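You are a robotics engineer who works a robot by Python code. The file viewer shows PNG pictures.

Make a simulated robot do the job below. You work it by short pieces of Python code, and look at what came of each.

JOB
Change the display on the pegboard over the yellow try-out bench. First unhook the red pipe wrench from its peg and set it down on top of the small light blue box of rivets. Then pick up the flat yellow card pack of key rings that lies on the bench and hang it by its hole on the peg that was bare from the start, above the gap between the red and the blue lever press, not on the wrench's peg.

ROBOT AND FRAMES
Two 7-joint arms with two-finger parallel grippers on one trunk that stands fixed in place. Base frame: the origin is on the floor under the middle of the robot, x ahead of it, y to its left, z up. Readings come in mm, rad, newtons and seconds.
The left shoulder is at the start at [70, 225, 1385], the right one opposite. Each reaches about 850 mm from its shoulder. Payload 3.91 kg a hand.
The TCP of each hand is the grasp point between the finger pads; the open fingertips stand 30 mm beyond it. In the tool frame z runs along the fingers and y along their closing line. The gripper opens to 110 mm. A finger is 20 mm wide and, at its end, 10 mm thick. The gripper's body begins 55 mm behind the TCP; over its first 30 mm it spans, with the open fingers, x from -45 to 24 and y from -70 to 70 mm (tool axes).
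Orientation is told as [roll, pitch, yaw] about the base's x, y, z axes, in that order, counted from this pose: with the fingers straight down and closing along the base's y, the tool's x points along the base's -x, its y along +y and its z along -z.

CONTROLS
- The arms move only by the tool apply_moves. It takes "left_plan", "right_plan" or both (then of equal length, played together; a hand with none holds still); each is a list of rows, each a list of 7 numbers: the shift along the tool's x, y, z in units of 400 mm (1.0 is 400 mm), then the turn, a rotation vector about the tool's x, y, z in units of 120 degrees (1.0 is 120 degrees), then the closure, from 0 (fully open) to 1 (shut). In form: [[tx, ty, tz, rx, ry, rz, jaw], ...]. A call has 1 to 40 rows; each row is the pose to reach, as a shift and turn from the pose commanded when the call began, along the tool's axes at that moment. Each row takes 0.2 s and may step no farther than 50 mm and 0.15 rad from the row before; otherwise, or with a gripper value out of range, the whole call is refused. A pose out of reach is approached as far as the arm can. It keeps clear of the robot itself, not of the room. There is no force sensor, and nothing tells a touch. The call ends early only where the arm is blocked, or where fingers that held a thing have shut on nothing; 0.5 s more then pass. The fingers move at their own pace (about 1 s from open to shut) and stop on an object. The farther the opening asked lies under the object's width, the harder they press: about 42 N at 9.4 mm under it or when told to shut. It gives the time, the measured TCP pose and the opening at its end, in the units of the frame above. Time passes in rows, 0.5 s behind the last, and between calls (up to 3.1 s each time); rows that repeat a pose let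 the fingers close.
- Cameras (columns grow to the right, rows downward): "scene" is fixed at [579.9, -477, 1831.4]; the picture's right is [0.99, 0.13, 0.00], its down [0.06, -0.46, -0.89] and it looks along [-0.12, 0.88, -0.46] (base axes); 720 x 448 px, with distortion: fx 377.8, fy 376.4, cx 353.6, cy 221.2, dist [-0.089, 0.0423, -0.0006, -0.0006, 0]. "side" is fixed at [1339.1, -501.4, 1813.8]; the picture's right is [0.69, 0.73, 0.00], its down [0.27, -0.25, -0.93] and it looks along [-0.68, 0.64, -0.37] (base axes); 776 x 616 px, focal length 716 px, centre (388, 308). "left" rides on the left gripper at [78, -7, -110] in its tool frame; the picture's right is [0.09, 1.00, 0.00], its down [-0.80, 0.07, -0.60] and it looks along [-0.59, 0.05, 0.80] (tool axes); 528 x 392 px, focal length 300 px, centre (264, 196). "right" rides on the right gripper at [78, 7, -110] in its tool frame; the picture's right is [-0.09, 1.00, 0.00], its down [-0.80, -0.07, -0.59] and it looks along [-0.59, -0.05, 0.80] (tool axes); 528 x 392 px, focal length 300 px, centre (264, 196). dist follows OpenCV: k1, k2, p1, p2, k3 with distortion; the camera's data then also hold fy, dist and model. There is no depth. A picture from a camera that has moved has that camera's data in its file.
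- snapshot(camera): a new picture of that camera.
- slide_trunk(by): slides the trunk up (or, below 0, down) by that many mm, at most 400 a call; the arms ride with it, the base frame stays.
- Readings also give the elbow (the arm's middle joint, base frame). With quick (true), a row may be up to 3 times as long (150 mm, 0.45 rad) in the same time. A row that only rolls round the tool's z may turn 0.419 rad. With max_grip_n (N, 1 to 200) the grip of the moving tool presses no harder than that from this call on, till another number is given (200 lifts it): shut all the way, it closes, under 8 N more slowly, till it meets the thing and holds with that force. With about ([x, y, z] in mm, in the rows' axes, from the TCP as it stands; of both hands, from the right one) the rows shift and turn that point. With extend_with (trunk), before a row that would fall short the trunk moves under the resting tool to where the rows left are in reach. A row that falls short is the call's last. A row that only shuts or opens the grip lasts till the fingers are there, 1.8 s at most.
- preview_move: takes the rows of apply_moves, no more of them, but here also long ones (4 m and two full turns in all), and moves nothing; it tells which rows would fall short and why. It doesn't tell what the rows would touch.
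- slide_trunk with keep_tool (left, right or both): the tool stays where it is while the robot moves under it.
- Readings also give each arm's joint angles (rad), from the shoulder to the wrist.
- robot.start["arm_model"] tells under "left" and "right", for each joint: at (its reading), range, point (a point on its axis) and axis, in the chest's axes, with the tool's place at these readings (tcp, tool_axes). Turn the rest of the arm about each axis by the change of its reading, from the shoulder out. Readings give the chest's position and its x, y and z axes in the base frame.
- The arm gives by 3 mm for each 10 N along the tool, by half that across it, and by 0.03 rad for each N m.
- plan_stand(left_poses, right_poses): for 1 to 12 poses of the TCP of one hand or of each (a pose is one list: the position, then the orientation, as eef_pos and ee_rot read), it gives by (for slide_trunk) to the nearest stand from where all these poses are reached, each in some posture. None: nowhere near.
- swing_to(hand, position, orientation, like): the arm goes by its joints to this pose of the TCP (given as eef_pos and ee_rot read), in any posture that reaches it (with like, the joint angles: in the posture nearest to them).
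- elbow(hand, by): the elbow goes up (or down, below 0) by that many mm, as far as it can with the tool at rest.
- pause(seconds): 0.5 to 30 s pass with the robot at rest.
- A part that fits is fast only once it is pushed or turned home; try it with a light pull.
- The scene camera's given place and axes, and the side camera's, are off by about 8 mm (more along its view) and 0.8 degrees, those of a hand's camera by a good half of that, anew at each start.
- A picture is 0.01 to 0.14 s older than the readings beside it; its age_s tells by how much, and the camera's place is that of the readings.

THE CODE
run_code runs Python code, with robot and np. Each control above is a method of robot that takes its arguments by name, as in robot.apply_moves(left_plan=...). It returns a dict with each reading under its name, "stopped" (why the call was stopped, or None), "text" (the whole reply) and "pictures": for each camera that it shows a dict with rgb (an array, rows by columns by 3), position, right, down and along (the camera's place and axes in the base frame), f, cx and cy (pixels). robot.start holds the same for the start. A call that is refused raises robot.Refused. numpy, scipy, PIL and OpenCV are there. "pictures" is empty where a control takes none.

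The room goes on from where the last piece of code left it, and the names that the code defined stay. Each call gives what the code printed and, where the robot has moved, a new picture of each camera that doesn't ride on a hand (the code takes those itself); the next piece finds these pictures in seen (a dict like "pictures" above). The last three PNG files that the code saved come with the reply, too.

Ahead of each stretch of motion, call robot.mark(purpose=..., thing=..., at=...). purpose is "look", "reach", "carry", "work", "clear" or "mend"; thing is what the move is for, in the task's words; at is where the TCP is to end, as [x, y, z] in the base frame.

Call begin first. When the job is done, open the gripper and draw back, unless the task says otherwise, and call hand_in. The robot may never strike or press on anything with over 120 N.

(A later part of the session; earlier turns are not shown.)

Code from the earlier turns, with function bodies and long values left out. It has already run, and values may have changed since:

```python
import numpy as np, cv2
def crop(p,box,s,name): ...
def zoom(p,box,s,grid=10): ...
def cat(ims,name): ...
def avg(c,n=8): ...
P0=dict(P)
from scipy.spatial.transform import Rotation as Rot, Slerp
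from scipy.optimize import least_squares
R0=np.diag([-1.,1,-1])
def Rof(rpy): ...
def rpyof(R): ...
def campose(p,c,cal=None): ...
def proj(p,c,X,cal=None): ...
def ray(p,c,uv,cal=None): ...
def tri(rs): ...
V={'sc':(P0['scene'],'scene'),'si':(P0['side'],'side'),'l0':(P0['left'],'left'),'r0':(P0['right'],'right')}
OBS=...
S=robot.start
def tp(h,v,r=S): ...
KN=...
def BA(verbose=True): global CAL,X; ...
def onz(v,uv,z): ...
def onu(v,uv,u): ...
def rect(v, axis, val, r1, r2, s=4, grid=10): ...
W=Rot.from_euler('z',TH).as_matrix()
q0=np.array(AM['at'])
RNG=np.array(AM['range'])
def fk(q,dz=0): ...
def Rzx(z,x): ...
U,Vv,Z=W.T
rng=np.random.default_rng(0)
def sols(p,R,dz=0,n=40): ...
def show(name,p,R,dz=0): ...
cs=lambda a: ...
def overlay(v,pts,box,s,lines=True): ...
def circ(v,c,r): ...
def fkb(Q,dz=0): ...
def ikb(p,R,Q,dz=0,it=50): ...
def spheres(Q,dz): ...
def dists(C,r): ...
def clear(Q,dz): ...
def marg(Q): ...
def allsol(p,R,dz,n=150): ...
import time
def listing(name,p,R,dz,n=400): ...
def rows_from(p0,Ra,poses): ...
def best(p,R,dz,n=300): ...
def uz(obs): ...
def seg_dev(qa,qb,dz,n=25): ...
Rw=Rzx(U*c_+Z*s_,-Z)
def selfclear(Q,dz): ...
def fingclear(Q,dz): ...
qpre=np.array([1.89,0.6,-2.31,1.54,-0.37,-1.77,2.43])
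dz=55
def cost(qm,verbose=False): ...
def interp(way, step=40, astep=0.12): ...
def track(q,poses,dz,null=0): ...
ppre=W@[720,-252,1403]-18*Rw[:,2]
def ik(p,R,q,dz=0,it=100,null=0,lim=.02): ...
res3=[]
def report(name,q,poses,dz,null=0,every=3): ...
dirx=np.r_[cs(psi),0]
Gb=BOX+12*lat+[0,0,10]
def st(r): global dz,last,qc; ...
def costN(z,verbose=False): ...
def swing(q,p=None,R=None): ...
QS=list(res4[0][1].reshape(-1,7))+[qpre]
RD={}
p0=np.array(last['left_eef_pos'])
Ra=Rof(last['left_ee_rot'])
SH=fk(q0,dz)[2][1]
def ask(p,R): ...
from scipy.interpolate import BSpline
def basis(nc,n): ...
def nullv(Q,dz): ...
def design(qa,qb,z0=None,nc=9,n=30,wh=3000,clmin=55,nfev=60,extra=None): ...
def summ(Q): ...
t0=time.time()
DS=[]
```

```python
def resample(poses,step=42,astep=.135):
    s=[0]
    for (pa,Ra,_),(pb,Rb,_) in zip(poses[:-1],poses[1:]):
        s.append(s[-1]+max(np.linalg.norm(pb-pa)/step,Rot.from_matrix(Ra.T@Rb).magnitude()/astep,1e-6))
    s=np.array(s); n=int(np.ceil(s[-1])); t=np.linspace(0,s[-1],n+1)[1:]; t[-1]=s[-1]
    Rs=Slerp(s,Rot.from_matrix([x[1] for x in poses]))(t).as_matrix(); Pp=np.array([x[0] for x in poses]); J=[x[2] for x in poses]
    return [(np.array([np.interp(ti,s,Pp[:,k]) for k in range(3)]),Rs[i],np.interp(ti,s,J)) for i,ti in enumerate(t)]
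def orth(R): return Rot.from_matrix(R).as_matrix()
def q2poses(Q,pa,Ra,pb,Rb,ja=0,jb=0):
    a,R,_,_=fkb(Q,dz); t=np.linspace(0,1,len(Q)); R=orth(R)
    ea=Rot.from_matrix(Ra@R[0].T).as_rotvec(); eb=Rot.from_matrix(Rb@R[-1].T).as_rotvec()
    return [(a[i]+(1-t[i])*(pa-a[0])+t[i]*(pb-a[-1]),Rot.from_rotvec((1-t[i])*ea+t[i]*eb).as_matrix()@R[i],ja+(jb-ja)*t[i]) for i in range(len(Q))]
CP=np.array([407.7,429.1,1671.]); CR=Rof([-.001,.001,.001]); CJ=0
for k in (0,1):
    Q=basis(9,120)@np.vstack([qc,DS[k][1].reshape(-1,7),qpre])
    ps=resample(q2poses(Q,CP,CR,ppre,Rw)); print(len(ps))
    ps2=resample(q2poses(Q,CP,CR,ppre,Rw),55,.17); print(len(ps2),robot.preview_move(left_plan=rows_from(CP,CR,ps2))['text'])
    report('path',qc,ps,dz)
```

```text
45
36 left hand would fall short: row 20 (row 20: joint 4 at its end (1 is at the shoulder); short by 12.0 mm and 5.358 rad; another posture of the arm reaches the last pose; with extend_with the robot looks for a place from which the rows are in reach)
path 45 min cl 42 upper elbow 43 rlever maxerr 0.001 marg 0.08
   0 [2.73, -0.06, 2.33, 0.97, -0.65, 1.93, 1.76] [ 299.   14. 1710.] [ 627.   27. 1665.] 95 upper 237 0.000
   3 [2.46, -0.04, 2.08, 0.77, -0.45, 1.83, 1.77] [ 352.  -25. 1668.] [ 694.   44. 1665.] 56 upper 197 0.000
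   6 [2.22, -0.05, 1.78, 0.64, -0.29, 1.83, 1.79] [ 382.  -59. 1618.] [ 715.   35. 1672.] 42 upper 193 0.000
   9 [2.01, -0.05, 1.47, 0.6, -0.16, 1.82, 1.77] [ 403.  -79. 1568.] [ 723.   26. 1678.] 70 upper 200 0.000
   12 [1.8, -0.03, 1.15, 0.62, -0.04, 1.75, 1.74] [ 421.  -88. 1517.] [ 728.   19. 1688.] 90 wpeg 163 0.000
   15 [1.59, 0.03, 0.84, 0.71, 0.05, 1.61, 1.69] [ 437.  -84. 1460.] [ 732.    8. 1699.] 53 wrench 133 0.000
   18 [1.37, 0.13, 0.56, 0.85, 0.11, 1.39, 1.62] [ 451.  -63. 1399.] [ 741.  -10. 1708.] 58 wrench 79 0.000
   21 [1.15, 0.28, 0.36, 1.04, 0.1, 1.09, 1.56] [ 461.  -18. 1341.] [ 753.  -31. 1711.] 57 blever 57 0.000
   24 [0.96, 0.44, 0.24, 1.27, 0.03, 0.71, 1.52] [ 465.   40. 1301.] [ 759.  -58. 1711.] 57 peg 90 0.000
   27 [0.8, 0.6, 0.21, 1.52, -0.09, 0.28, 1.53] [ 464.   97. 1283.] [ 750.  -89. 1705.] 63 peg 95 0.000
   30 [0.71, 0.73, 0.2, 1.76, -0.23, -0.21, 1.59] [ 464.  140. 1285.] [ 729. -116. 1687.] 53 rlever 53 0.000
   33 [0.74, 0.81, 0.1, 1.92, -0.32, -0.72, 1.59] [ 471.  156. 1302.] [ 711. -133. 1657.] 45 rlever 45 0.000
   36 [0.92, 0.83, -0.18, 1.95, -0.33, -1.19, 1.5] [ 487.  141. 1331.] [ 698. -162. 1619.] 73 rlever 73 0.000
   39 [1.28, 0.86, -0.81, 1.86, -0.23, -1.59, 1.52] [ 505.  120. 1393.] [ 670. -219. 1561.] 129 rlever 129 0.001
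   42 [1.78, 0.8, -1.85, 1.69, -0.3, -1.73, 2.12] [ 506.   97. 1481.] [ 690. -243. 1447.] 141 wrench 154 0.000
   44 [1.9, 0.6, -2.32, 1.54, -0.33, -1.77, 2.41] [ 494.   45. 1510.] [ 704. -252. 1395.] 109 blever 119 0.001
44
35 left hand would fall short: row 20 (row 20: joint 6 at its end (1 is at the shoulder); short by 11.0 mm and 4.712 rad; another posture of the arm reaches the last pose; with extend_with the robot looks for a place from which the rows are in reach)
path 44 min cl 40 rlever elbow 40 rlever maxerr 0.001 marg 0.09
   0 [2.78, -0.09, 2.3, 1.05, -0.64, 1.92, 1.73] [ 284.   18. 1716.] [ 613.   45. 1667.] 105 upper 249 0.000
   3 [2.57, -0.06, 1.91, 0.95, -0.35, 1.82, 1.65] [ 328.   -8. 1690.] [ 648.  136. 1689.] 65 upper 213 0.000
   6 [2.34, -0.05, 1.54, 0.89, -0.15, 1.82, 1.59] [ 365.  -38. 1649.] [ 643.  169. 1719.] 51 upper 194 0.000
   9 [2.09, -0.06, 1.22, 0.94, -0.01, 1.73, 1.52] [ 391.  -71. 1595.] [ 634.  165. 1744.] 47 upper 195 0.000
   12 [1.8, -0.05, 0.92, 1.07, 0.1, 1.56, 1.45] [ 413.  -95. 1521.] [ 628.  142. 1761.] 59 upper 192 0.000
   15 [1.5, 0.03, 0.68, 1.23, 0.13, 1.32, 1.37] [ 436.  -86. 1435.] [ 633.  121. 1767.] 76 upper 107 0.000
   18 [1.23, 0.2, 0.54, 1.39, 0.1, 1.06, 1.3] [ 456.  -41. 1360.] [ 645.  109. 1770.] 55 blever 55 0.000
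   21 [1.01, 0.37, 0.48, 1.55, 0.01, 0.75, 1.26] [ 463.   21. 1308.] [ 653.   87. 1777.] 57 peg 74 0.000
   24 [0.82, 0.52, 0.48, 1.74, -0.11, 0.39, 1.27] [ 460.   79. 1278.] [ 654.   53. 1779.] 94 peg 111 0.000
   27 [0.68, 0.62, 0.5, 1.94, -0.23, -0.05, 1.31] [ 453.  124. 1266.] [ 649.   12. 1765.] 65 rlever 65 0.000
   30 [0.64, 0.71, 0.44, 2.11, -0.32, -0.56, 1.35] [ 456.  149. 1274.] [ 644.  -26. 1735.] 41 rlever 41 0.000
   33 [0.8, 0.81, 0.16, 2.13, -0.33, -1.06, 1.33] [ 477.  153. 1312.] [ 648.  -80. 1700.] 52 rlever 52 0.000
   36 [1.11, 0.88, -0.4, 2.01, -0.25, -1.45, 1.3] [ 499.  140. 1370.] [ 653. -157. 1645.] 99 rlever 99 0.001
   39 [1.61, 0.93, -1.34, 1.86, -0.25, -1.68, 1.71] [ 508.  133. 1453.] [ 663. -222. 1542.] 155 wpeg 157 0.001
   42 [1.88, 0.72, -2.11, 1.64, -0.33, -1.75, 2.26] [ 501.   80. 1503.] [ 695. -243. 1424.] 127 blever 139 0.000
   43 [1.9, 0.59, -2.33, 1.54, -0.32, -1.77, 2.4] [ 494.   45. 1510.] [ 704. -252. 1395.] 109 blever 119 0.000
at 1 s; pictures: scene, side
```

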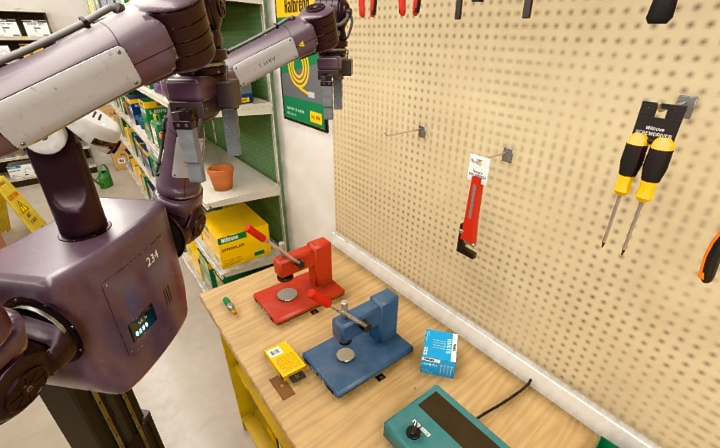

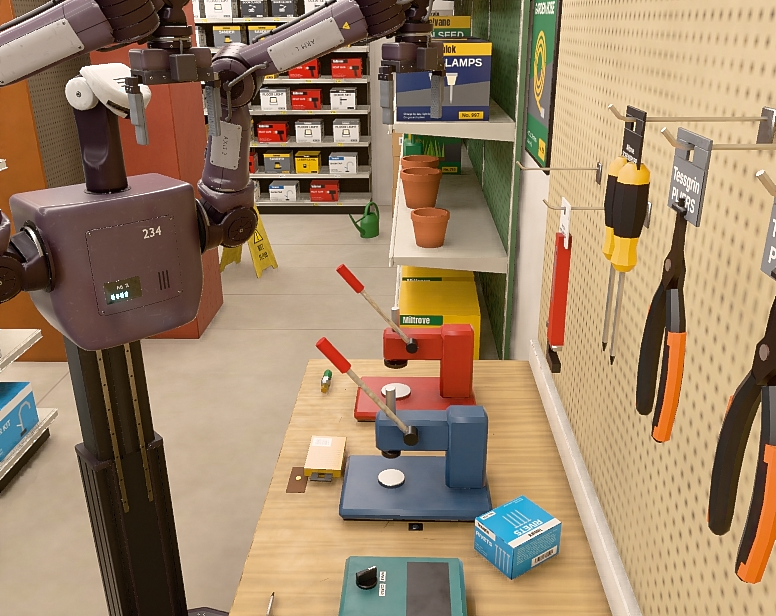

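```python
def rows_from(p0,Ra,poses):
    rows=[]; prev=np.zeros(3)
    for p,R,j in poses:
        rv=Rot.from_matrix(Ra.T@R).as_rotvec(); a=np.linalg.norm(rv)
        if a>1e-6:
            alt=rv*(1-2*np.pi/a)
            if np.linalg.norm(alt-prev)<np.linalg.norm(rv-prev): rv=alt
        prev=rv; rows.append([float(x) for x in np.r_[Ra.T@(p-p0)/400,rv/np.radians(120),j]])
    return rows
def design(qa,qb,z0=None,nc=9,n=30,wh=3000,clmin=70,nfev=60,ez=1385):
    B=basis(nc,n)
    def path(z): return B@np.vstack([qa,z.reshape(-1,7),qb])
    def res(z):
        Q=path(z); a,R,pts,_=fkb(Q,dz); dQ=np.diff(Q,axis=0); nv,m=nullv((Q[1:]+Q[:-1])/2,dz)
        cl=np.minimum(clear(Q,dz)[0],fingclear(Q,dz)[0])
        return np.concatenate([np.diff(a,axis=0).ravel(),250*Rot.from_matrix(R[1:]@R[:-1].transpose(0,2,1)).as_rotvec().ravel(),100*dQ.ravel(),wh*(nv*dQ).sum(1),5*np.maximum(0,ez-pts[:,3,2]),
            6*np.maximum(0,clmin-cl),6*np.maximum(0,75-selfclear(Q,dz)),600*np.maximum(0,.2-np.minimum(Q-RNG[:,0],RNG[:,1]-Q))[2:].ravel(),400*np.maximum(0,.3-m)])
    if z0 is None: z0=(qa+np.linspace(0,1,nc)[1:-1,None]*(qb-qa)+rng.normal(0,.4,7)*np.sin(np.linspace(0,np.pi,nc))[1:-1,None]).ravel()
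    r=least_squares(res,z0,max_nfev=nfev); return r.cost,r.x,path(r.x)
t0=time.time(); DS2=[design(qc,qpre,DS[k][1]) for k in (0,1)]
while time.time()-t0<45: DS2.append(design(qc,qpre))
DS2.sort(key=lambda x:x[0]); print([round(d[0]) for d in DS2])
for d in DS2[:2]:
    summ(d[2])
    Q=basis(9,120)@np.vstack([qc,d[1].reshape(-1,7),qpre])
    ps=resample(q2poses(Q,CP,CR,ppre,Rw)); print(len(ps))
    ps2=resample(q2poses(Q,CP,CR,ppre,Rw),60,.19); print(len(ps2),robot.preview_move(left_plan=rows_from(CP,CR,ps2))['text'])
    report('path',qc,ps,dz)
```

```text
[72785, 73066, 73066, 73066, 76508, 79519, 81299, 87275]
L 1048 rot 5.62 null 0.00 manip 0.84 cl 69 self 74
   [[586, 18, 1674], [628, 153, 1733], [606, 186, 1812], [602, 150, 1861], [612, 133, 1892], [621, 77, 1894], [617, 1, 1852], [606, -85, 1779], [647, -169, 1642], [678, -228, 1500]]
   null 0 [1.88, 0.6, -2.3, 1.54, -0.41, -1.77, 2.46] 0.001
   null 0.03 [1.9, 0.6, -2.32, 1.54, -0.34, -1.77, 2.41] 0.0
   null 0.1 [1.91, 0.59, -2.35, 1.55, -0.27, -1.77, 2.36] 0.0
45
32 every row is in reach
path 45 min cl 65 upper elbow 85 blever maxerr 0.001 marg 0.08
   0 [2.79, -0.1, 2.3, 1.05, -0.64, 1.93, 1.73] [ 279.   17. 1717.] [ 607.   40. 1675.] 107 upper 249 0.000
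   3 [2.62, -0.08, 1.89, 0.92, -0.35, 1.83, 1.66] [ 313.   -3. 1698.] [ 634.  139. 1722.] 68 upper 232 0.000
   6 [2.43, -0.04, 1.48, 0.82, -0.14, 1.81, 1.59] [ 352.  -22. 1669.] [ 622.  185. 1772.] 65 upper 212 0.000
   9 [2.22, -0.04, 1.16, 0.85, 0.01, 1.69, 1.5] [ 377.  -52. 1629.] [ 610.  182. 1812.] 65 upper 203 0.000
   12 [1.99, -0.08, 0.88, 1.02, 0.11, 1.42, 1.4] [ 394.  -86. 1573.] [ 605.  160. 1845.] 66 upper 214 0.000
   15 [1.73, -0.06, 0.67, 1.26, 0.11, 1.02, 1.32] [ 412. -102. 1504.] [ 608.  142. 1868.] 67 upper 175 0.000
   18 [1.53, 0.04, 0.57, 1.47, 0.01, 0.59, 1.29] [ 436.  -86. 1445.] [ 614.  134. 1887.] 68 upper 117 0.000
   21 [1.39, 0.16, 0.53, 1.65, -0.11, 0.18, 1.27] [ 457.  -56. 1405.] [ 618.  115. 1898.] 77 upper 88 0.000
   24 [1.31, 0.27, 0.48, 1.78, -0.21, -0.23, 1.24] [ 471.  -25. 1384.] [ 622.   83. 1897.] 87 blever 87 0.000
   27 [1.28, 0.36, 0.4, 1.88, -0.25, -0.66, 1.18] [ 480.   -4. 1379.] [ 626.   44. 1880.] 99 blever 99 0.000
   30 [1.3, 0.43, 0.25, 1.95, -0.25, -1.1, 1.12] [ 488.   14. 1387.] [ 618.   -4. 1850.] 118 blever 118 0.000
   33 [1.32, 0.61, -0.08, 1.98, -0.16, -1.47, 1.15] [ 502.   59. 1398.] [ 606.  -71. 1797.] 161 blever 161 0.000
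   36 [1.38, 0.87, -0.6, 1.96, -0.12, -1.61, 1.41] [ 508.  126. 1417.] [ 631. -144. 1700.] 141 rlever 141 0.000
   39 [1.6, 0.98, -1.21, 1.9, -0.19, -1.66, 1.76] [ 506.  149. 1452.] [ 660. -195. 1590.] 150 rlever 150 0.000
   42 [1.89, 0.82, -1.93, 1.74, -0.34, -1.71, 2.18] [ 503.  109. 1502.] [ 685. -236. 1475.] 145 wrench 171 0.000
   44 [1.9, 0.6, -2.32, 1.54, -0.34, -1.77, 2.42] [ 494.   46. 1509.] [ 704. -252. 1395.] 109 blever 119 0.001
L 1062 rot 5.70 null 0.01 manip 0.57 cl 69 self 74
   [[586, 18, 1674], [632, 144, 1737], [607, 164, 1807], [580, 102, 1848], [585, 57, 1889], [603, -2, 1911], [609, -72, 1864], [628, -122, 1771], [631, -199, 1649], [669, -241, 1505]]
   null 0 [1.89, 0.6, -2.31, 1.54, -0.38, -1.77, 2.44] 0.001
   null 0.03 [1.9, 0.6, -2.35, 1.55, -0.28, -1.77, 2.37] 0.0
   null 0.1 [1.92, 0.59, -2.39, 1.55, -0.17, -1.76, 2.29] 0.0
46
32 every row is in reach
path 46 min cl 64 upper elbow 104 rlever maxerr 0.001 marg 0.08
   0 [2.79, -0.1, 2.3, 1.04, -0.64, 1.93, 1.74] [ 281.   17. 1717.] [ 609.   42. 1674.] 106 upper 249 0.000
   3 [2.63, -0.08, 1.9, 0.9, -0.37, 1.83, 1.68] [ 314.   -2. 1698.] [ 637.  132. 1726.] 67 upper 232 0.000
   6 [2.43, -0.04, 1.51, 0.78, -0.17, 1.83, 1.63] [ 352.  -23. 1669.] [ 626.  168. 1776.] 65 upper 212 0.000
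   9 [2.22, -0.03, 1.17, 0.79, -0.02, 1.79, 1.57] [ 380.  -50. 1628.] [ 611.  160. 1807.] 65 upper 199 0.000
   12 [1.97, -0.03, 0.84, 0.9, 0.1, 1.65, 1.51] [ 404.  -78. 1570.] [ 595.  129. 1830.] 66 upper 203 0.000
   15 [1.71, 0.03, 0.53, 1.07, 0.18, 1.41, 1.43] [ 430.  -85. 1498.] [ 582.   90. 1852.] 74 upper 169 0.000
   18 [1.5, 0.2, 0.31, 1.23, 0.17, 1.11, 1.36] [ 463.  -51. 1439.] [ 583.   65. 1877.] 71 upper 123 0.000
   21 [1.37, 0.42, 0.19, 1.35, 0.08, 0.79, 1.3] [ 488.    6. 1405.] [ 594.   41. 1899.] 67 upper 126 0.000
   24 [1.28, 0.62, 0.12, 1.48, -0.05, 0.45, 1.3] [ 501.   66. 1390.] [ 603.   11. 1912.] 70 upper 156 0.000
   27 [1.22, 0.78, 0.08, 1.63, -0.22, 0.08, 1.36] [ 504.  115. 1386.] [ 607.  -31. 1902.] 86 upper 128 0.000
   30 [1.19, 0.89, 0.03, 1.8, -0.38, -0.34, 1.45] [ 502.  147. 1389.] [ 610.  -73. 1865.] 107 rlever 107 0.000
   33 [1.2, 0.93, -0.1, 1.93, -0.46, -0.81, 1.46] [ 502.  155. 1394.] [ 623. -106. 1807.] 105 rlever 105 0.000
   36 [1.26, 0.9, -0.38, 1.98, -0.41, -1.26, 1.39] [ 505.  141. 1400.] [ 634. -152. 1726.] 119 rlever 119 0.000
   39 [1.47, 0.9, -0.94, 1.93, -0.3, -1.59, 1.48] [ 508.  127. 1432.] [ 633. -217. 1622.] 148 rlever 148 0.000
   42 [1.79, 0.86, -1.67, 1.78, -0.32, -1.69, 1.94] [ 506.  115. 1483.] [ 669. -243. 1508.] 154 wpeg 182 0.001
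   45 [1.9, 0.59, -2.33, 1.54, -0.32, -1.77, 2.4] [ 493.   45. 1510.] [ 704. -252. 1395.] 108 blever 119 0.000
at 1 s; pictures: scene, side
```

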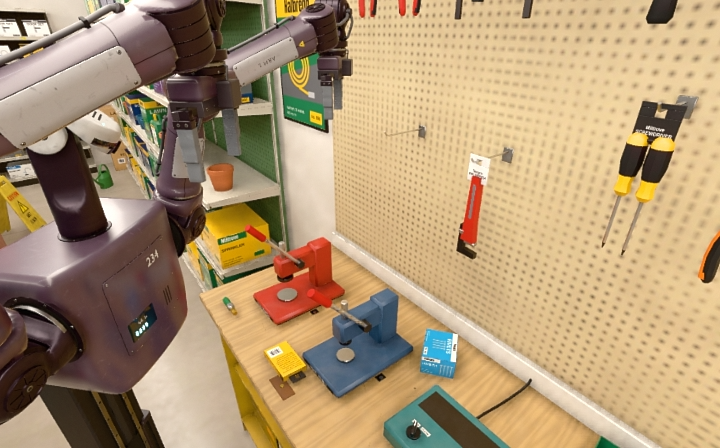

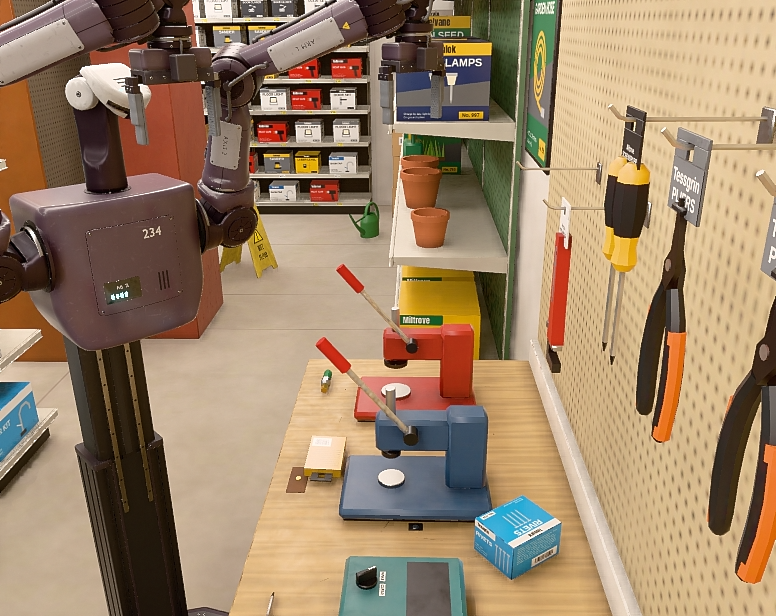

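```python
jaw=lambda w:1-w/110.
def go(poses,check=True,**kw):
    global CP,CR,CJ
    rows=rows_from(CP,CR,poses)
    if check:
        t=robot.preview_move(left_plan=rows)['text']
        if 'every row' not in t: print('PREVIEW:',t); return None
    Q,E=track(qc,poses,dz)
    r=robot.apply_moves(left_plan=rows,**kw); st(r); CP,CR,CJ=poses[-1]
    print('  predicted q',Q[-1].round(2).tolist(),'pose err(w)',(np.array(r['left_eef_pos'])-CP)@W,'rot err',(Rot.from_matrix(Rof(r['left_ee_rot'])@CR.T).as_rotvec()@W).round(3).tolist())
    if r['stopped'] or 'short' in r['text']: print(r['text'])
    return r
Q=basis(9,120)@np.vstack([qc,DS2[1][1].reshape(-1,7),qpre])
PS=resample(q2poses(Q,CP,CR,ppre,Rw,0,jaw(64)))
r=go(PS[:23]); print(r['text'],list(r['pictures']))
```

```text
t 7.5 stopped None tcp(w) [ 594.1   31.  1907. ] w 87.8 dz 53.9 [1.34, 0.47, 0.18, 1.42, 0.0, 0.66, 1.26] elb [ 493.6   20.2 1399.4] cl 76 upper
  predicted q [1.34, 0.49, 0.16, 1.39, 0.04, 0.68, 1.29] pose err(w) [-3.2 -1.3  1.8] rot err [0.001, -0.002, -0.002]
time_s: 7.5
left_eef_pos: [398.2, 442.0, 1907.0]
left_ee_rot: [2.879, 0.164, 2.361]
left_gripper_width: 87.8
left_joint angles: [1.34, 0.466, 0.183, 1.422, 0.0, 0.658, 1.265]
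left_elbow: [334.7, 363.3, 1399.4]
right_eef_pos: [306.2, 27.6, 1672.6]
right_ee_rot: [0.0, 0.003, 0.001]
right_gripper_width: 110.2
right_joint angles: [2.885, 0.159, -2.073, 1.258, 0.775, 2.007, -1.365]
right_elbow: [156.5, -256.7, 1729.5]
left joints allow a turn about the tool's z of: [5.061, -2.618]
trunk travel left (down, up): [-935.0, 5.0]
chest position: [5.0, 2.9, 1439.1]
chest axes: [[1.0, 0.0, -0.0035], [0.0, 1.0, -0.0017], [0.0035, 0.0017, 1.0]] []
at 8 s; pictures: scene, side
```

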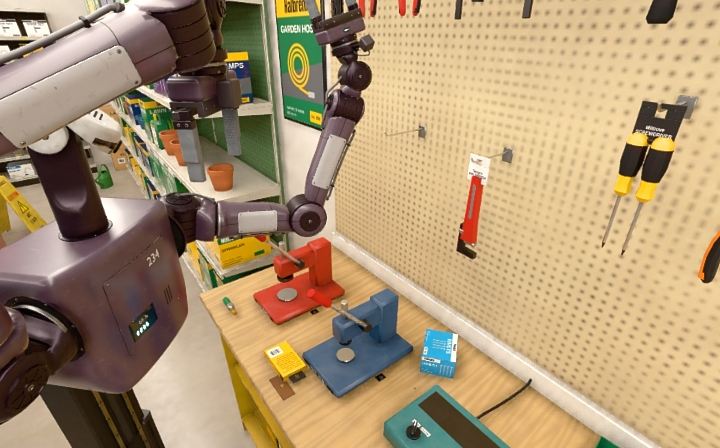

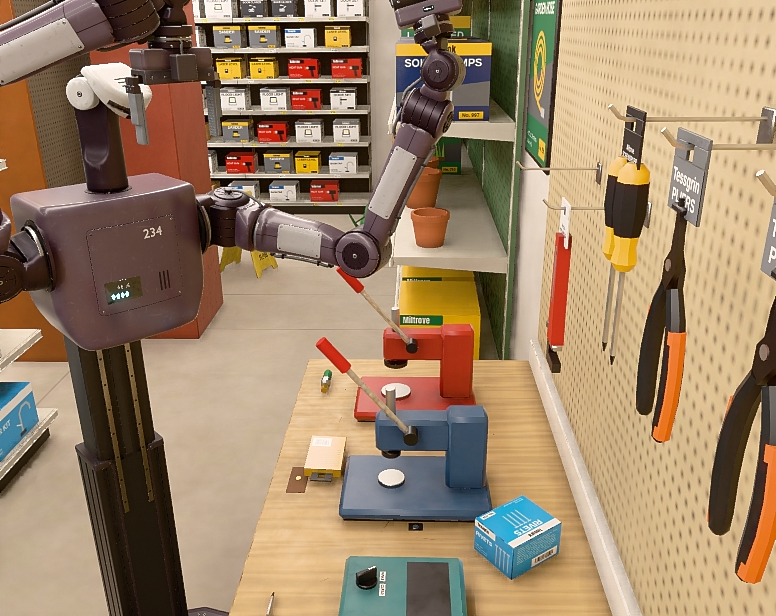

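```python
CP=np.array(last['left_eef_pos'])*.5+CP*.5
for null in (0,.05): q_=report('rest',qc,PS[23:],dz,null,0); print(q_.round(2).tolist())
assert q_[2]<-2
r=go(PS[23:])
V['l1']=(avg('left',3),'left'); RD['l1']=r; zoom(V['l1'][0],(0,0,528,392),2.5,40).save('a.png')
```

```text
rest 23 min cl 68 upper elbow 107 rlever maxerr 0.001 marg 0.23
[1.91, 0.59, -2.34, 1.54, -0.29, -1.77, 2.38]
rest 23 min cl 68 upper elbow 110 rlever maxerr 0.000 marg 0.20
[1.92, 0.59, -2.36, 1.55, -0.23, -1.76, 2.33]
t 13.6 stopped None tcp(w) [ 701.4 -254.1 1397.8] w 64.0 dz 53.3 [1.91, 0.61, -2.3, 1.57, -0.36, -1.79, 2.41] elb [ 494.    51.9 1510.1] cl 109 blever
  predicted q [1.91, 0.59, -2.34, 1.54, -0.29, -1.77, 2.38] pose err(w) [-2.3 -2.1  2.4] rot err [-0.0, 0.001, 0.003]
left noise 4.429764041545296
at 14 s; pictures: scene, side, a.png
```

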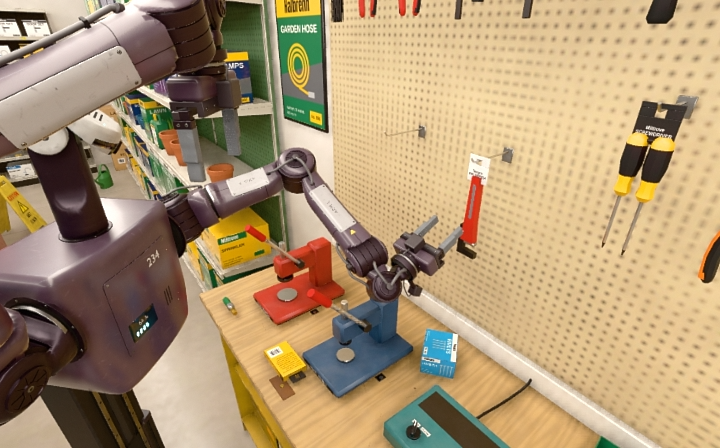

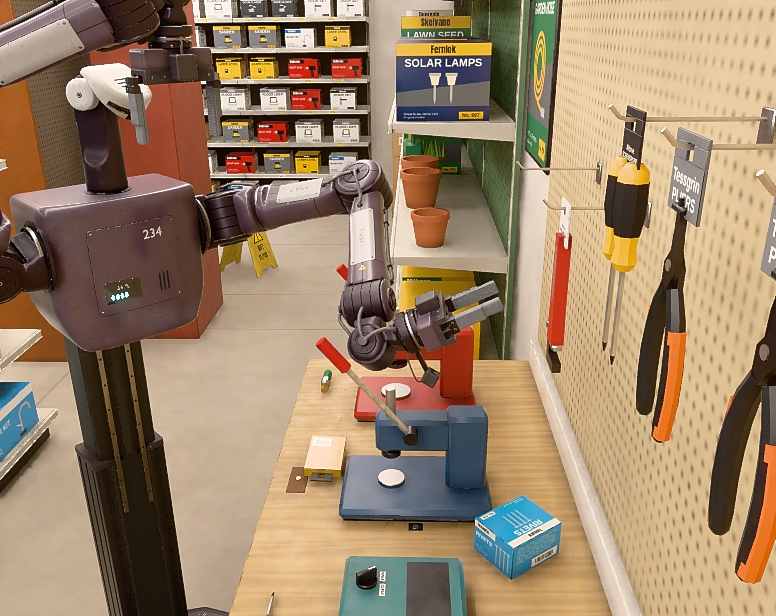

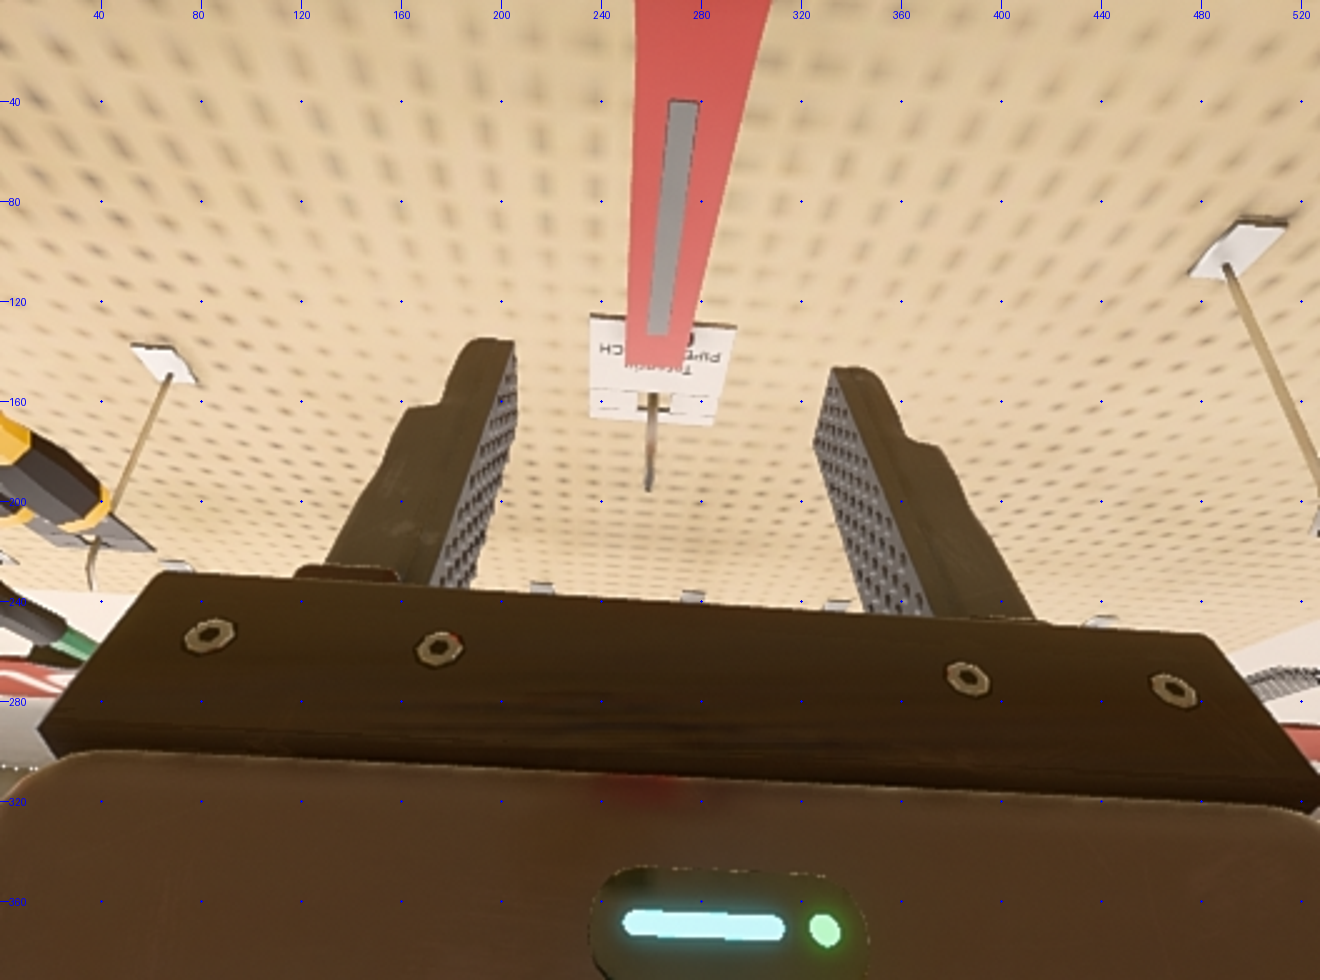

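```python
V['l1']=(avg('left',4),'left'); V['sc1']=(avg('scene',4),'scene'); V['si1']=(avg('side',4),'side')
print({k:v for k,v in V['l1'][0].items() if k!='rgb'}); print(tp('left',[78,-7,-110],last))
rr=robot.snapshot(camera='left'); print(rr.keys())
cat([zoom(V['l1'][0],(190,110,350,205),9)],'a.png')
cat([zoom(V['si1'][0],(440,265,515,335),10),zoom(V['sc1'][0],(410,200,485,270),10)],'b.png')
cat([zoom(V['l1'][0],(245,0,315,60),10),zoom(V['l1'][0],(465,75,525,135),10)],'c.png')
for sy in (-1,1):
    for sx in (1,-1):
        x=tp('left',[10*sx,32*sy,30],last); print(sx,sy,[proj(*V[v],x).round(1).tolist() for v in ('l1','si1','sc1')])
for n in ('wtip','cTL','cTR','cBR','pbase'): print(n,proj(*V['l1'],X[n]))
```

```text
left noise 1.831165029553216
scene noise 1.1977891475094082
side noise 1.0907953915213167
{'position': array([ 631.2,  263.6, 1280.9]), 'right': array([-0.7,  0.7, -0.1]), 'down': array([-0.7, -0.6,  0.5]), 'along': array([0.3, 0.4, 0.9]), 'f': 300.2, 'cx': 264.0, 'cy': 196.0, 'age_s': 0.024}
[ 633.5  264.  1280.7]
dict_keys(['stopped', 'text', 'taken', 'pictures'])
1 -1 [[200.5, 132.8], [504.5, 308.1], [460.3, 231.4]]
-1 -1 [[201.8, 166.2], [499.6, 296.9], [459.0, 225.6]]
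1 1 [[323.1, 142.7], [499.7, 292.9], [439.4, 221.4]]
-1 1 [[315.9, 174.8], [495.0, 282.3], [437.8, 215.7]]
wtip [256.2 195.8]
cTL [282.7 171.3]
cTR [233.9 166. ]
cBR [234.2 125.3]
pbase [488.1 105.6]
at 14 s; pictures: a.png, b.png, c.png
```

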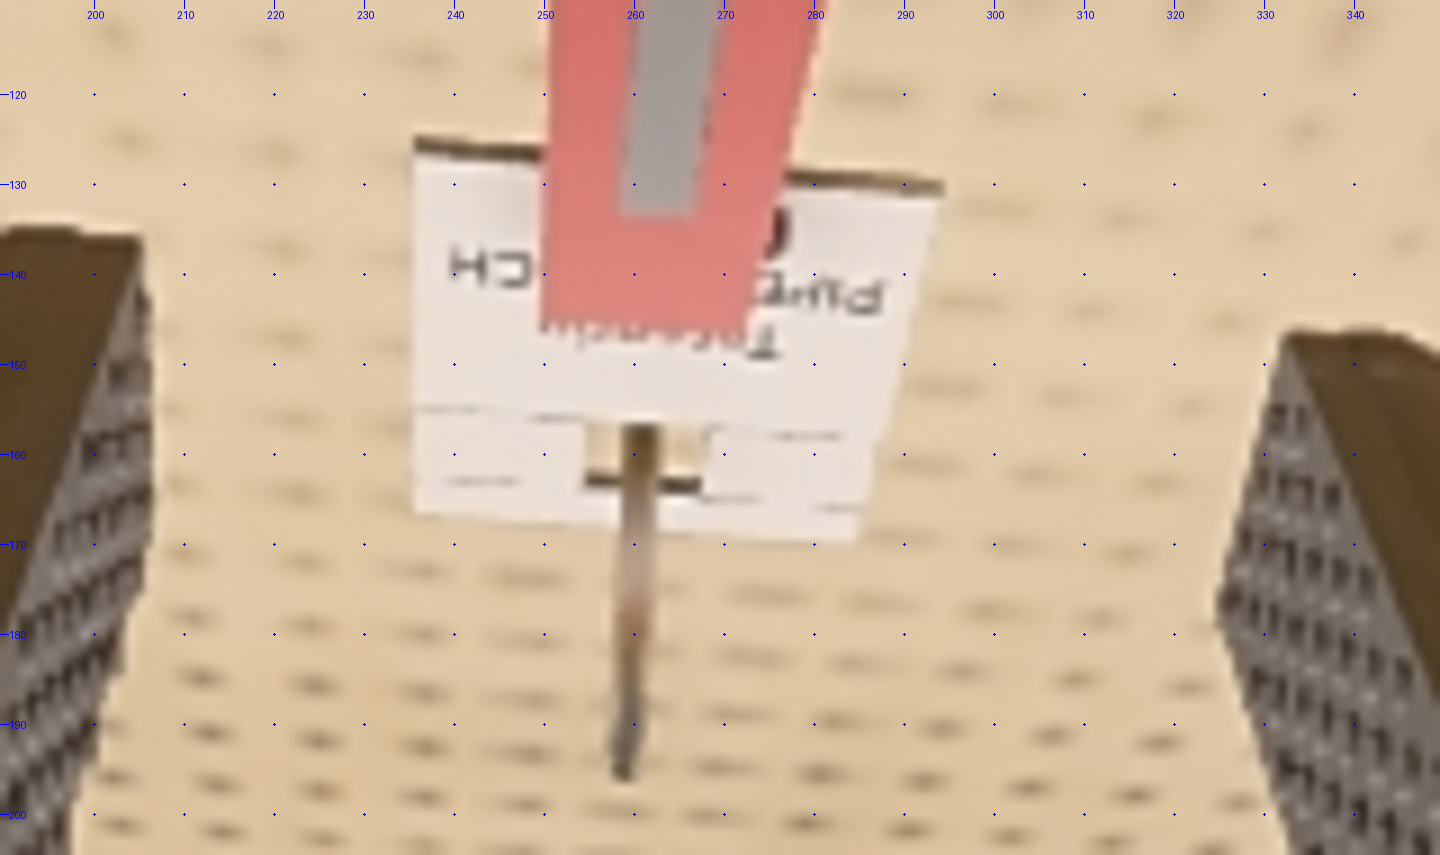

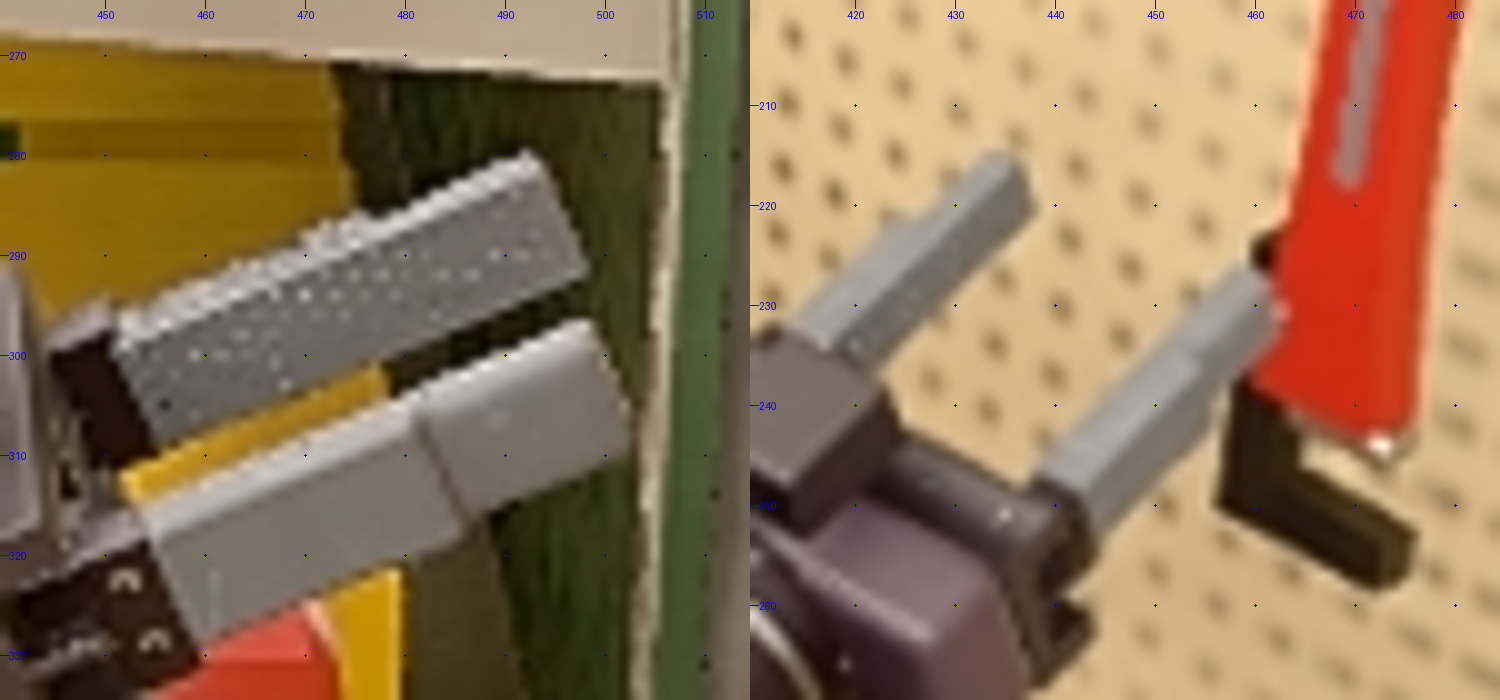

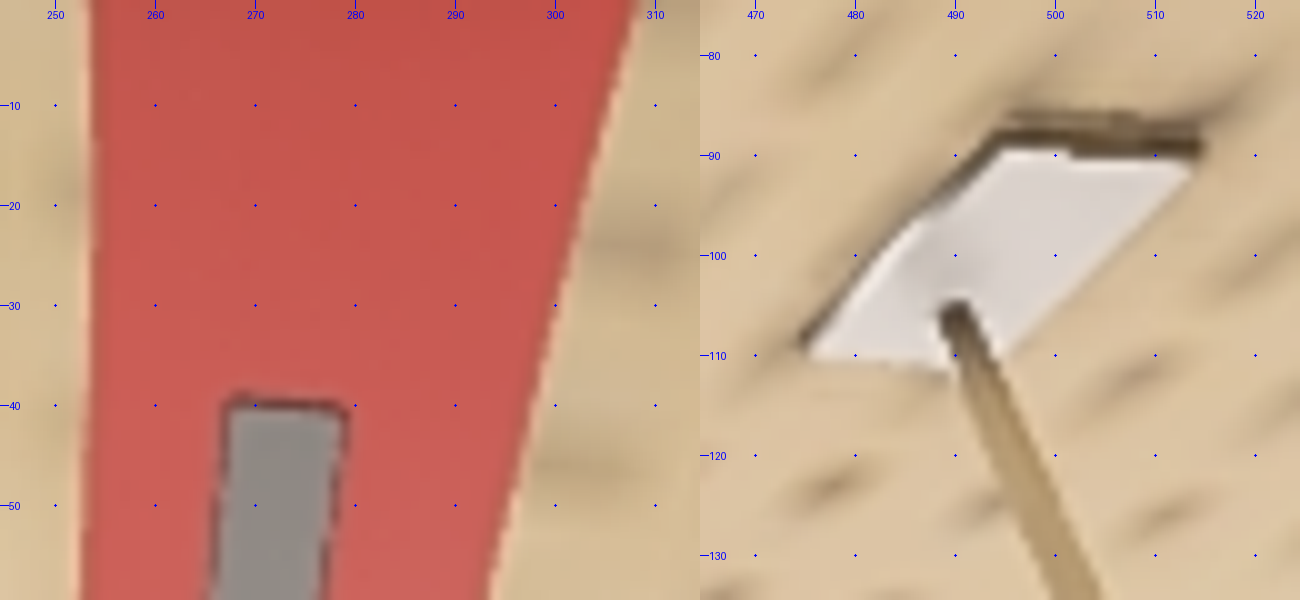

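```python
MC=np.array([P0['left'][k] for k in ('right','down','along')]).T
MT=orth(Rof(S['left_ee_rot']).T@MC); OT=Rof(S['left_ee_rot']).T@(P0['left']['position']-np.array(S['left_eef_pos'])); print(OT,MT.round(4).tolist())
OT=np.array([78.3,-6.8,-110.1])
def tool_of(p):
    R=orth(np.array([p[k] for k in ('right','down','along')]).T)@MT.T; return p['position']-R@OT,R
p1,R1=tool_of(V['l1'][0]); print(p1@W,(Rot.from_matrix(R1@CR.T).as_rotvec()@W).round(4).tolist(),CP@W)
for sy in (-1,1):
    for sx in (1,-1):
        x=p1+R1@[10*sx,32*sy,30]; print(sx,sy,[proj(*V[v],x).round(1).tolist() for v in ('l1','si1','sc1')])
cat([zoom(P0['left'],(130,120,190,180),10),zoom(P0['left'],(350,140,410,200),10)],'a.png')
```

```text
[  78.6   -6.9 -110.1] [[0.0859, -0.8012, -0.5922], [0.9963, 0.0693, 0.0508], [0.0004, -0.5944, 0.8042]]
[ 699.7 -253.  1398.2] [-0.001, 0.0022, -0.0001] [ 703.7 -252.  1395.4]
1 -1 [[201.9, 136.1], [503.3, 307.6], [459.5, 231.3]]
-1 -1 [[203.3, 169.4], [498.3, 296.4], [458.2, 225.5]]
1 1 [[324.9, 145.7], [498.7, 292.5], [438.7, 221.3]]
-1 1 [[317.6, 177.7], [494.0, 281.8], [437.1, 215.6]]
at 14 s; pictures: a.png
```

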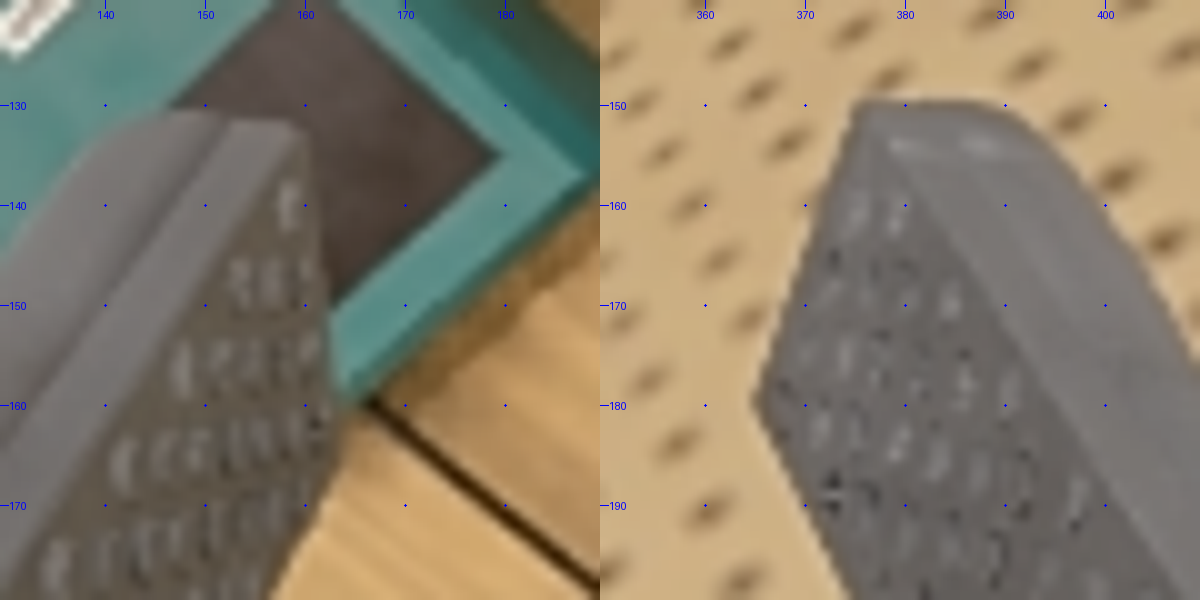

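```python
pl0,Rl0=tool_of(P0['left'])
def f(p,R,sx,sy,w,z=29.5): return p+R@np.array([9.7*sx,(w/2+.2)*sy,z])
KN+= [(f(pl0,Rl0,1,-1,110),dict(l0=(160,132.3))),(f(pl0,Rl0,-1,-1,110),dict(l0=(163.8,165))),(f(pl0,Rl0,1,1,110),dict(l0=(375.2,149.6))),(f(pl0,Rl0,-1,1,110),dict(l0=(364.7,179.8))),
(f(p1,R1,1,-1,64),dict(l1=(205.2,135.7))),(f(p1,R1,1,1,64),dict(l1=(332.2,146.3),si=(498.5,291.7),sc=(438.2,220.3))),(f(p1,R1,-1,1,64),dict(l1=(324.7,177),si=(494,281.3),sc=(437,215.5))),(f(p1,R1,-1,-1,64),dict(si=(498.2,296.2)))]
OBS['wtip']['l1']=(258.6,195.3); OBS['cTL']['l1']=(284.6,169.7); OBS['cTR']['l1']=(235.3,166.2); OBS['cBR']['l1']=(235.4,125.7); OBS['pbase']['l1']=(489.8,105.7)
OBS['sB']=dict(sc=(469.2,218.5),l1=(273.3,40.3),si=(550.7,301.5)); OBS['sT']=dict(sc=(474,184),l1=(262.2,133.6),si=(555.8,245.5))
BA()
for n in ['wtip','cTL','cTR','cBR','sB','sT','ptip','pbend','pbase','bA','bB','bC','bD','K1','K2','K3','K4']: print(n,X[n]@W)
uf=(X['sB']@W)[0]+.5; uc=(X['cBR']@W)[0]; vc=(X['wtip']@W)[1]
cat([rect('l1','u',uf,(-210,-290),(1575,1365),5.5),rect('l1','u',uc-1,(-210,-290),(1575,1365),5.5),rect('si','v',vc,(770,850),(1575,1365),5.5)],'a.png')
```

```text
scene [3.2 3.3 7.9] [0.14, -0.51, 0.1]
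side [1.7 0.  3.7] [-0.6, -0.42, 0.42]
left [-2.4  0.6  0.2] [0.11, 0.08, 0.03]
right [3.5 6.1 4.1] [-0.2, -0.15, 0.14]
bA [683.4 450.1 969.8] {'sc': [-0.0, 0.2], 'si': [-0.2, -0.0], 'l0': [0.2, 0.3]}
bB [780.8 436.1 970.7] {'sc': [0.1, 0.1], 'si': [-0.1, -0.0], 'l0': [0.2, 0.1]}
bC [763.3 319.5 971. ] {'sc': [-0.2, 0.3], 'si': [0.2, -0.1], 'l0': [-0.1, 0.0]}
bD [667.  332.1 971.9] {'sc': [0.1, -0.3], 'si': [-0.1, 0.2], 'l0': [-0.0, -0.1]}
bDb [667.1 332.9 902.2] {'sc': [0.2, -0.1], 'si': [0.0, 0.0], 'l0': [-0.1, -0.2]}
bCb [764.1 319.4 901.8] {'sc': [0.0, -0.2], 'si': [-0.1, 0.1]}
ram [ 439.1  339.2 1143.6] {'sc': [-0.1, -0.2], 'si': [0.1, -0.0], 'l0': [0.1, -0.1], 'r0': [-0.3, 0.0]}
blev [ 380.3  219.3 1263.8] {'sc': [-0.1, 0.3], 'si': [-0.4, 0.1], 'r0': [0.4, 0.3]}
p1 [655.3 172.7 961.3] {'sc': [-0.0, -0.1], 'si': [0.3, 0.0], 'l0': [-0.3, -0.3], 'r0': [-0.1, 0.0]}
p2 [703.8 220.7 961.8] {'sc': [0.1, -0.0], 'si': [-0.1, -0.0], 'l0': [0.2, 0.1], 'r0': [-0.1, -0.1]}
bolt [551.2 296.9 904.3] {'sc': [0.1, -0.1], 'si': [0.0, -0.0], 'r0': [-0.1, -0.1]}
speck [651.9 272.2 901.4] {'sc': [0.1, 0.0], 'l0': [-0.1, 0.0], 'r0': [0.1, -0.1]}
K1 [177.5 333.3 922.3] {'sc': [-0.0, 0.3], 'si': [0.1, -0.2]}
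K2 [233.5 389.5 919.1] {'sc': [0.0, -0.1], 'si': [-0.0, 0.0]}
K3 [325.1 298.2 919.6] {'sc': [-0.0, -0.1], 'si': [0.1, 0.0], 'r0': [-0.1, -0.1]}
K4 [271.6 240.9 924.7] {'sc': [-0.0, 0.2], 'si': [0.1, -0.1]}
T1 [331.9 266.1 911. ] {'sc': [-0.1, -0.1], 'si': [-0.1, 0.1], 'r0': [0.1, 0.1]}
T2 [303.5 231.6 916.6] {'sc': [-0.0, 0.2], 'si': [0.1, -0.1]}
br1 [313.6 209.3 900.2] {'sc': [0.1, -0.0], 'si': [-0.0, 0.0], 'r0': [0.0, -0.0]}
br2 [287.7 180.3 901.4] {'sc': [-0.0, 0.0], 'si': [0.0, -0.0]}
ptip [ 522.   588.2 1560.2] {'sc': [0.0, -0.5], 'si': [-0.1, 0.3]}
pbase [ 629.1  695.3 1546.4] {'sc': [0.1, 0.2], 'si': [-0.1, -0.2], 'l1': [0.0, -0.1]}
pbend [ 528.7  599.  1546.3] {'sc': [-0.0, 0.1], 'si': [0.0, -0.0]}
wtip [ 732.4  377.8 1559.1] {'sc': [-0.1, -0.6], 'si': [0.0, 0.4], 'l1': [-0.0, 0.0]}
cTL [ 736.6  421.1 1558.1] {'sc': [0.1, 0.3], 'si': [0.5, 0.2], 'l1': [0.1, 0.5]}
cTR [ 776.   382.7 1558.2] {'sc': [-0.0, 0.5], 'si': [-0.2, -0.5], 'l1': [-0.1, -0.2]}
cBR [ 776.2  383.2 1493.1] {'sc': [0.1, -0.1], 'si': [-0.4, -0.3], 'l1': [-0.1, -0.3]}
rlev [ 120.8  482.5 1279.6] {'sc': [0.0, -0.5], 'si': [-0.1, 0.3]}
sB [ 750.2  392.3 1398.7] {'sc': [-0.4, -0.4], 'l1': [-0.1, -0.1], 'si': [-0.1, -0.1]}
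sT [ 751.1  393.3 1489.3] {'sc': [0.2, 0.3], 'l1': [0.1, 0.2], 'si': [0.3, 0.2]}
{'sc': [-0.1, 0.3], 'si': [0.3, -0.3]}
{'sc': [-0.4, -0.0], 'si': [-0.0, -0.3]}
{'sc': [0.6, -0.1], 'si': [0.4, -0.2]}
{'sc': [-0.2, 0.1], 'si': [-0.2, -0.3]}
{'l0': [-0.2, -0.1]}
{'l0': [0.3, 0.6]}
{'l0': [0.1, -0.5]}
{'l0': [-0.0, 0.4]}
{'l1': [0.9, 0.1]}
{'l1': [-0.4, -0.6], 'si': [0.0, 0.3], 'sc': [0.2, 0.7]}
{'l1': [-0.7, 0.3], 'si': [-0.1, 0.4], 'sc': [-0.2, -0.0]}
{'si': [0.1, 0.1]}
wtip [ 785.  -250.7 1559.1]
cTL [ 818.6 -223.  1558.1]
cTR [ 819.4 -278.1 1558.2]
cBR [ 819.8 -277.9 1493.1]
sB [ 807.9 -253.1 1398.7]
sT [ 809.3 -253.  1489.3]
ptip [ 785.    46.8 1560.2]
pbend [ 797.4   49.7 1546.3]
pbase [ 936.5   46.8 1546.4]
bA [ 801.5 -165.   969.8]
bB [ 860.5 -243.8  970.7]
bC [ 765.7 -313.9  971. ]
bD [ 706.5 -236.9  971.9]
K1 [361.2 110.1 922.3]
K2 [440.5 110.3 919.1]
K3 [440.8 -19.  919.6]
K4 [362.4 -21.8 924.7]
at 14 s; pictures: a.png
```

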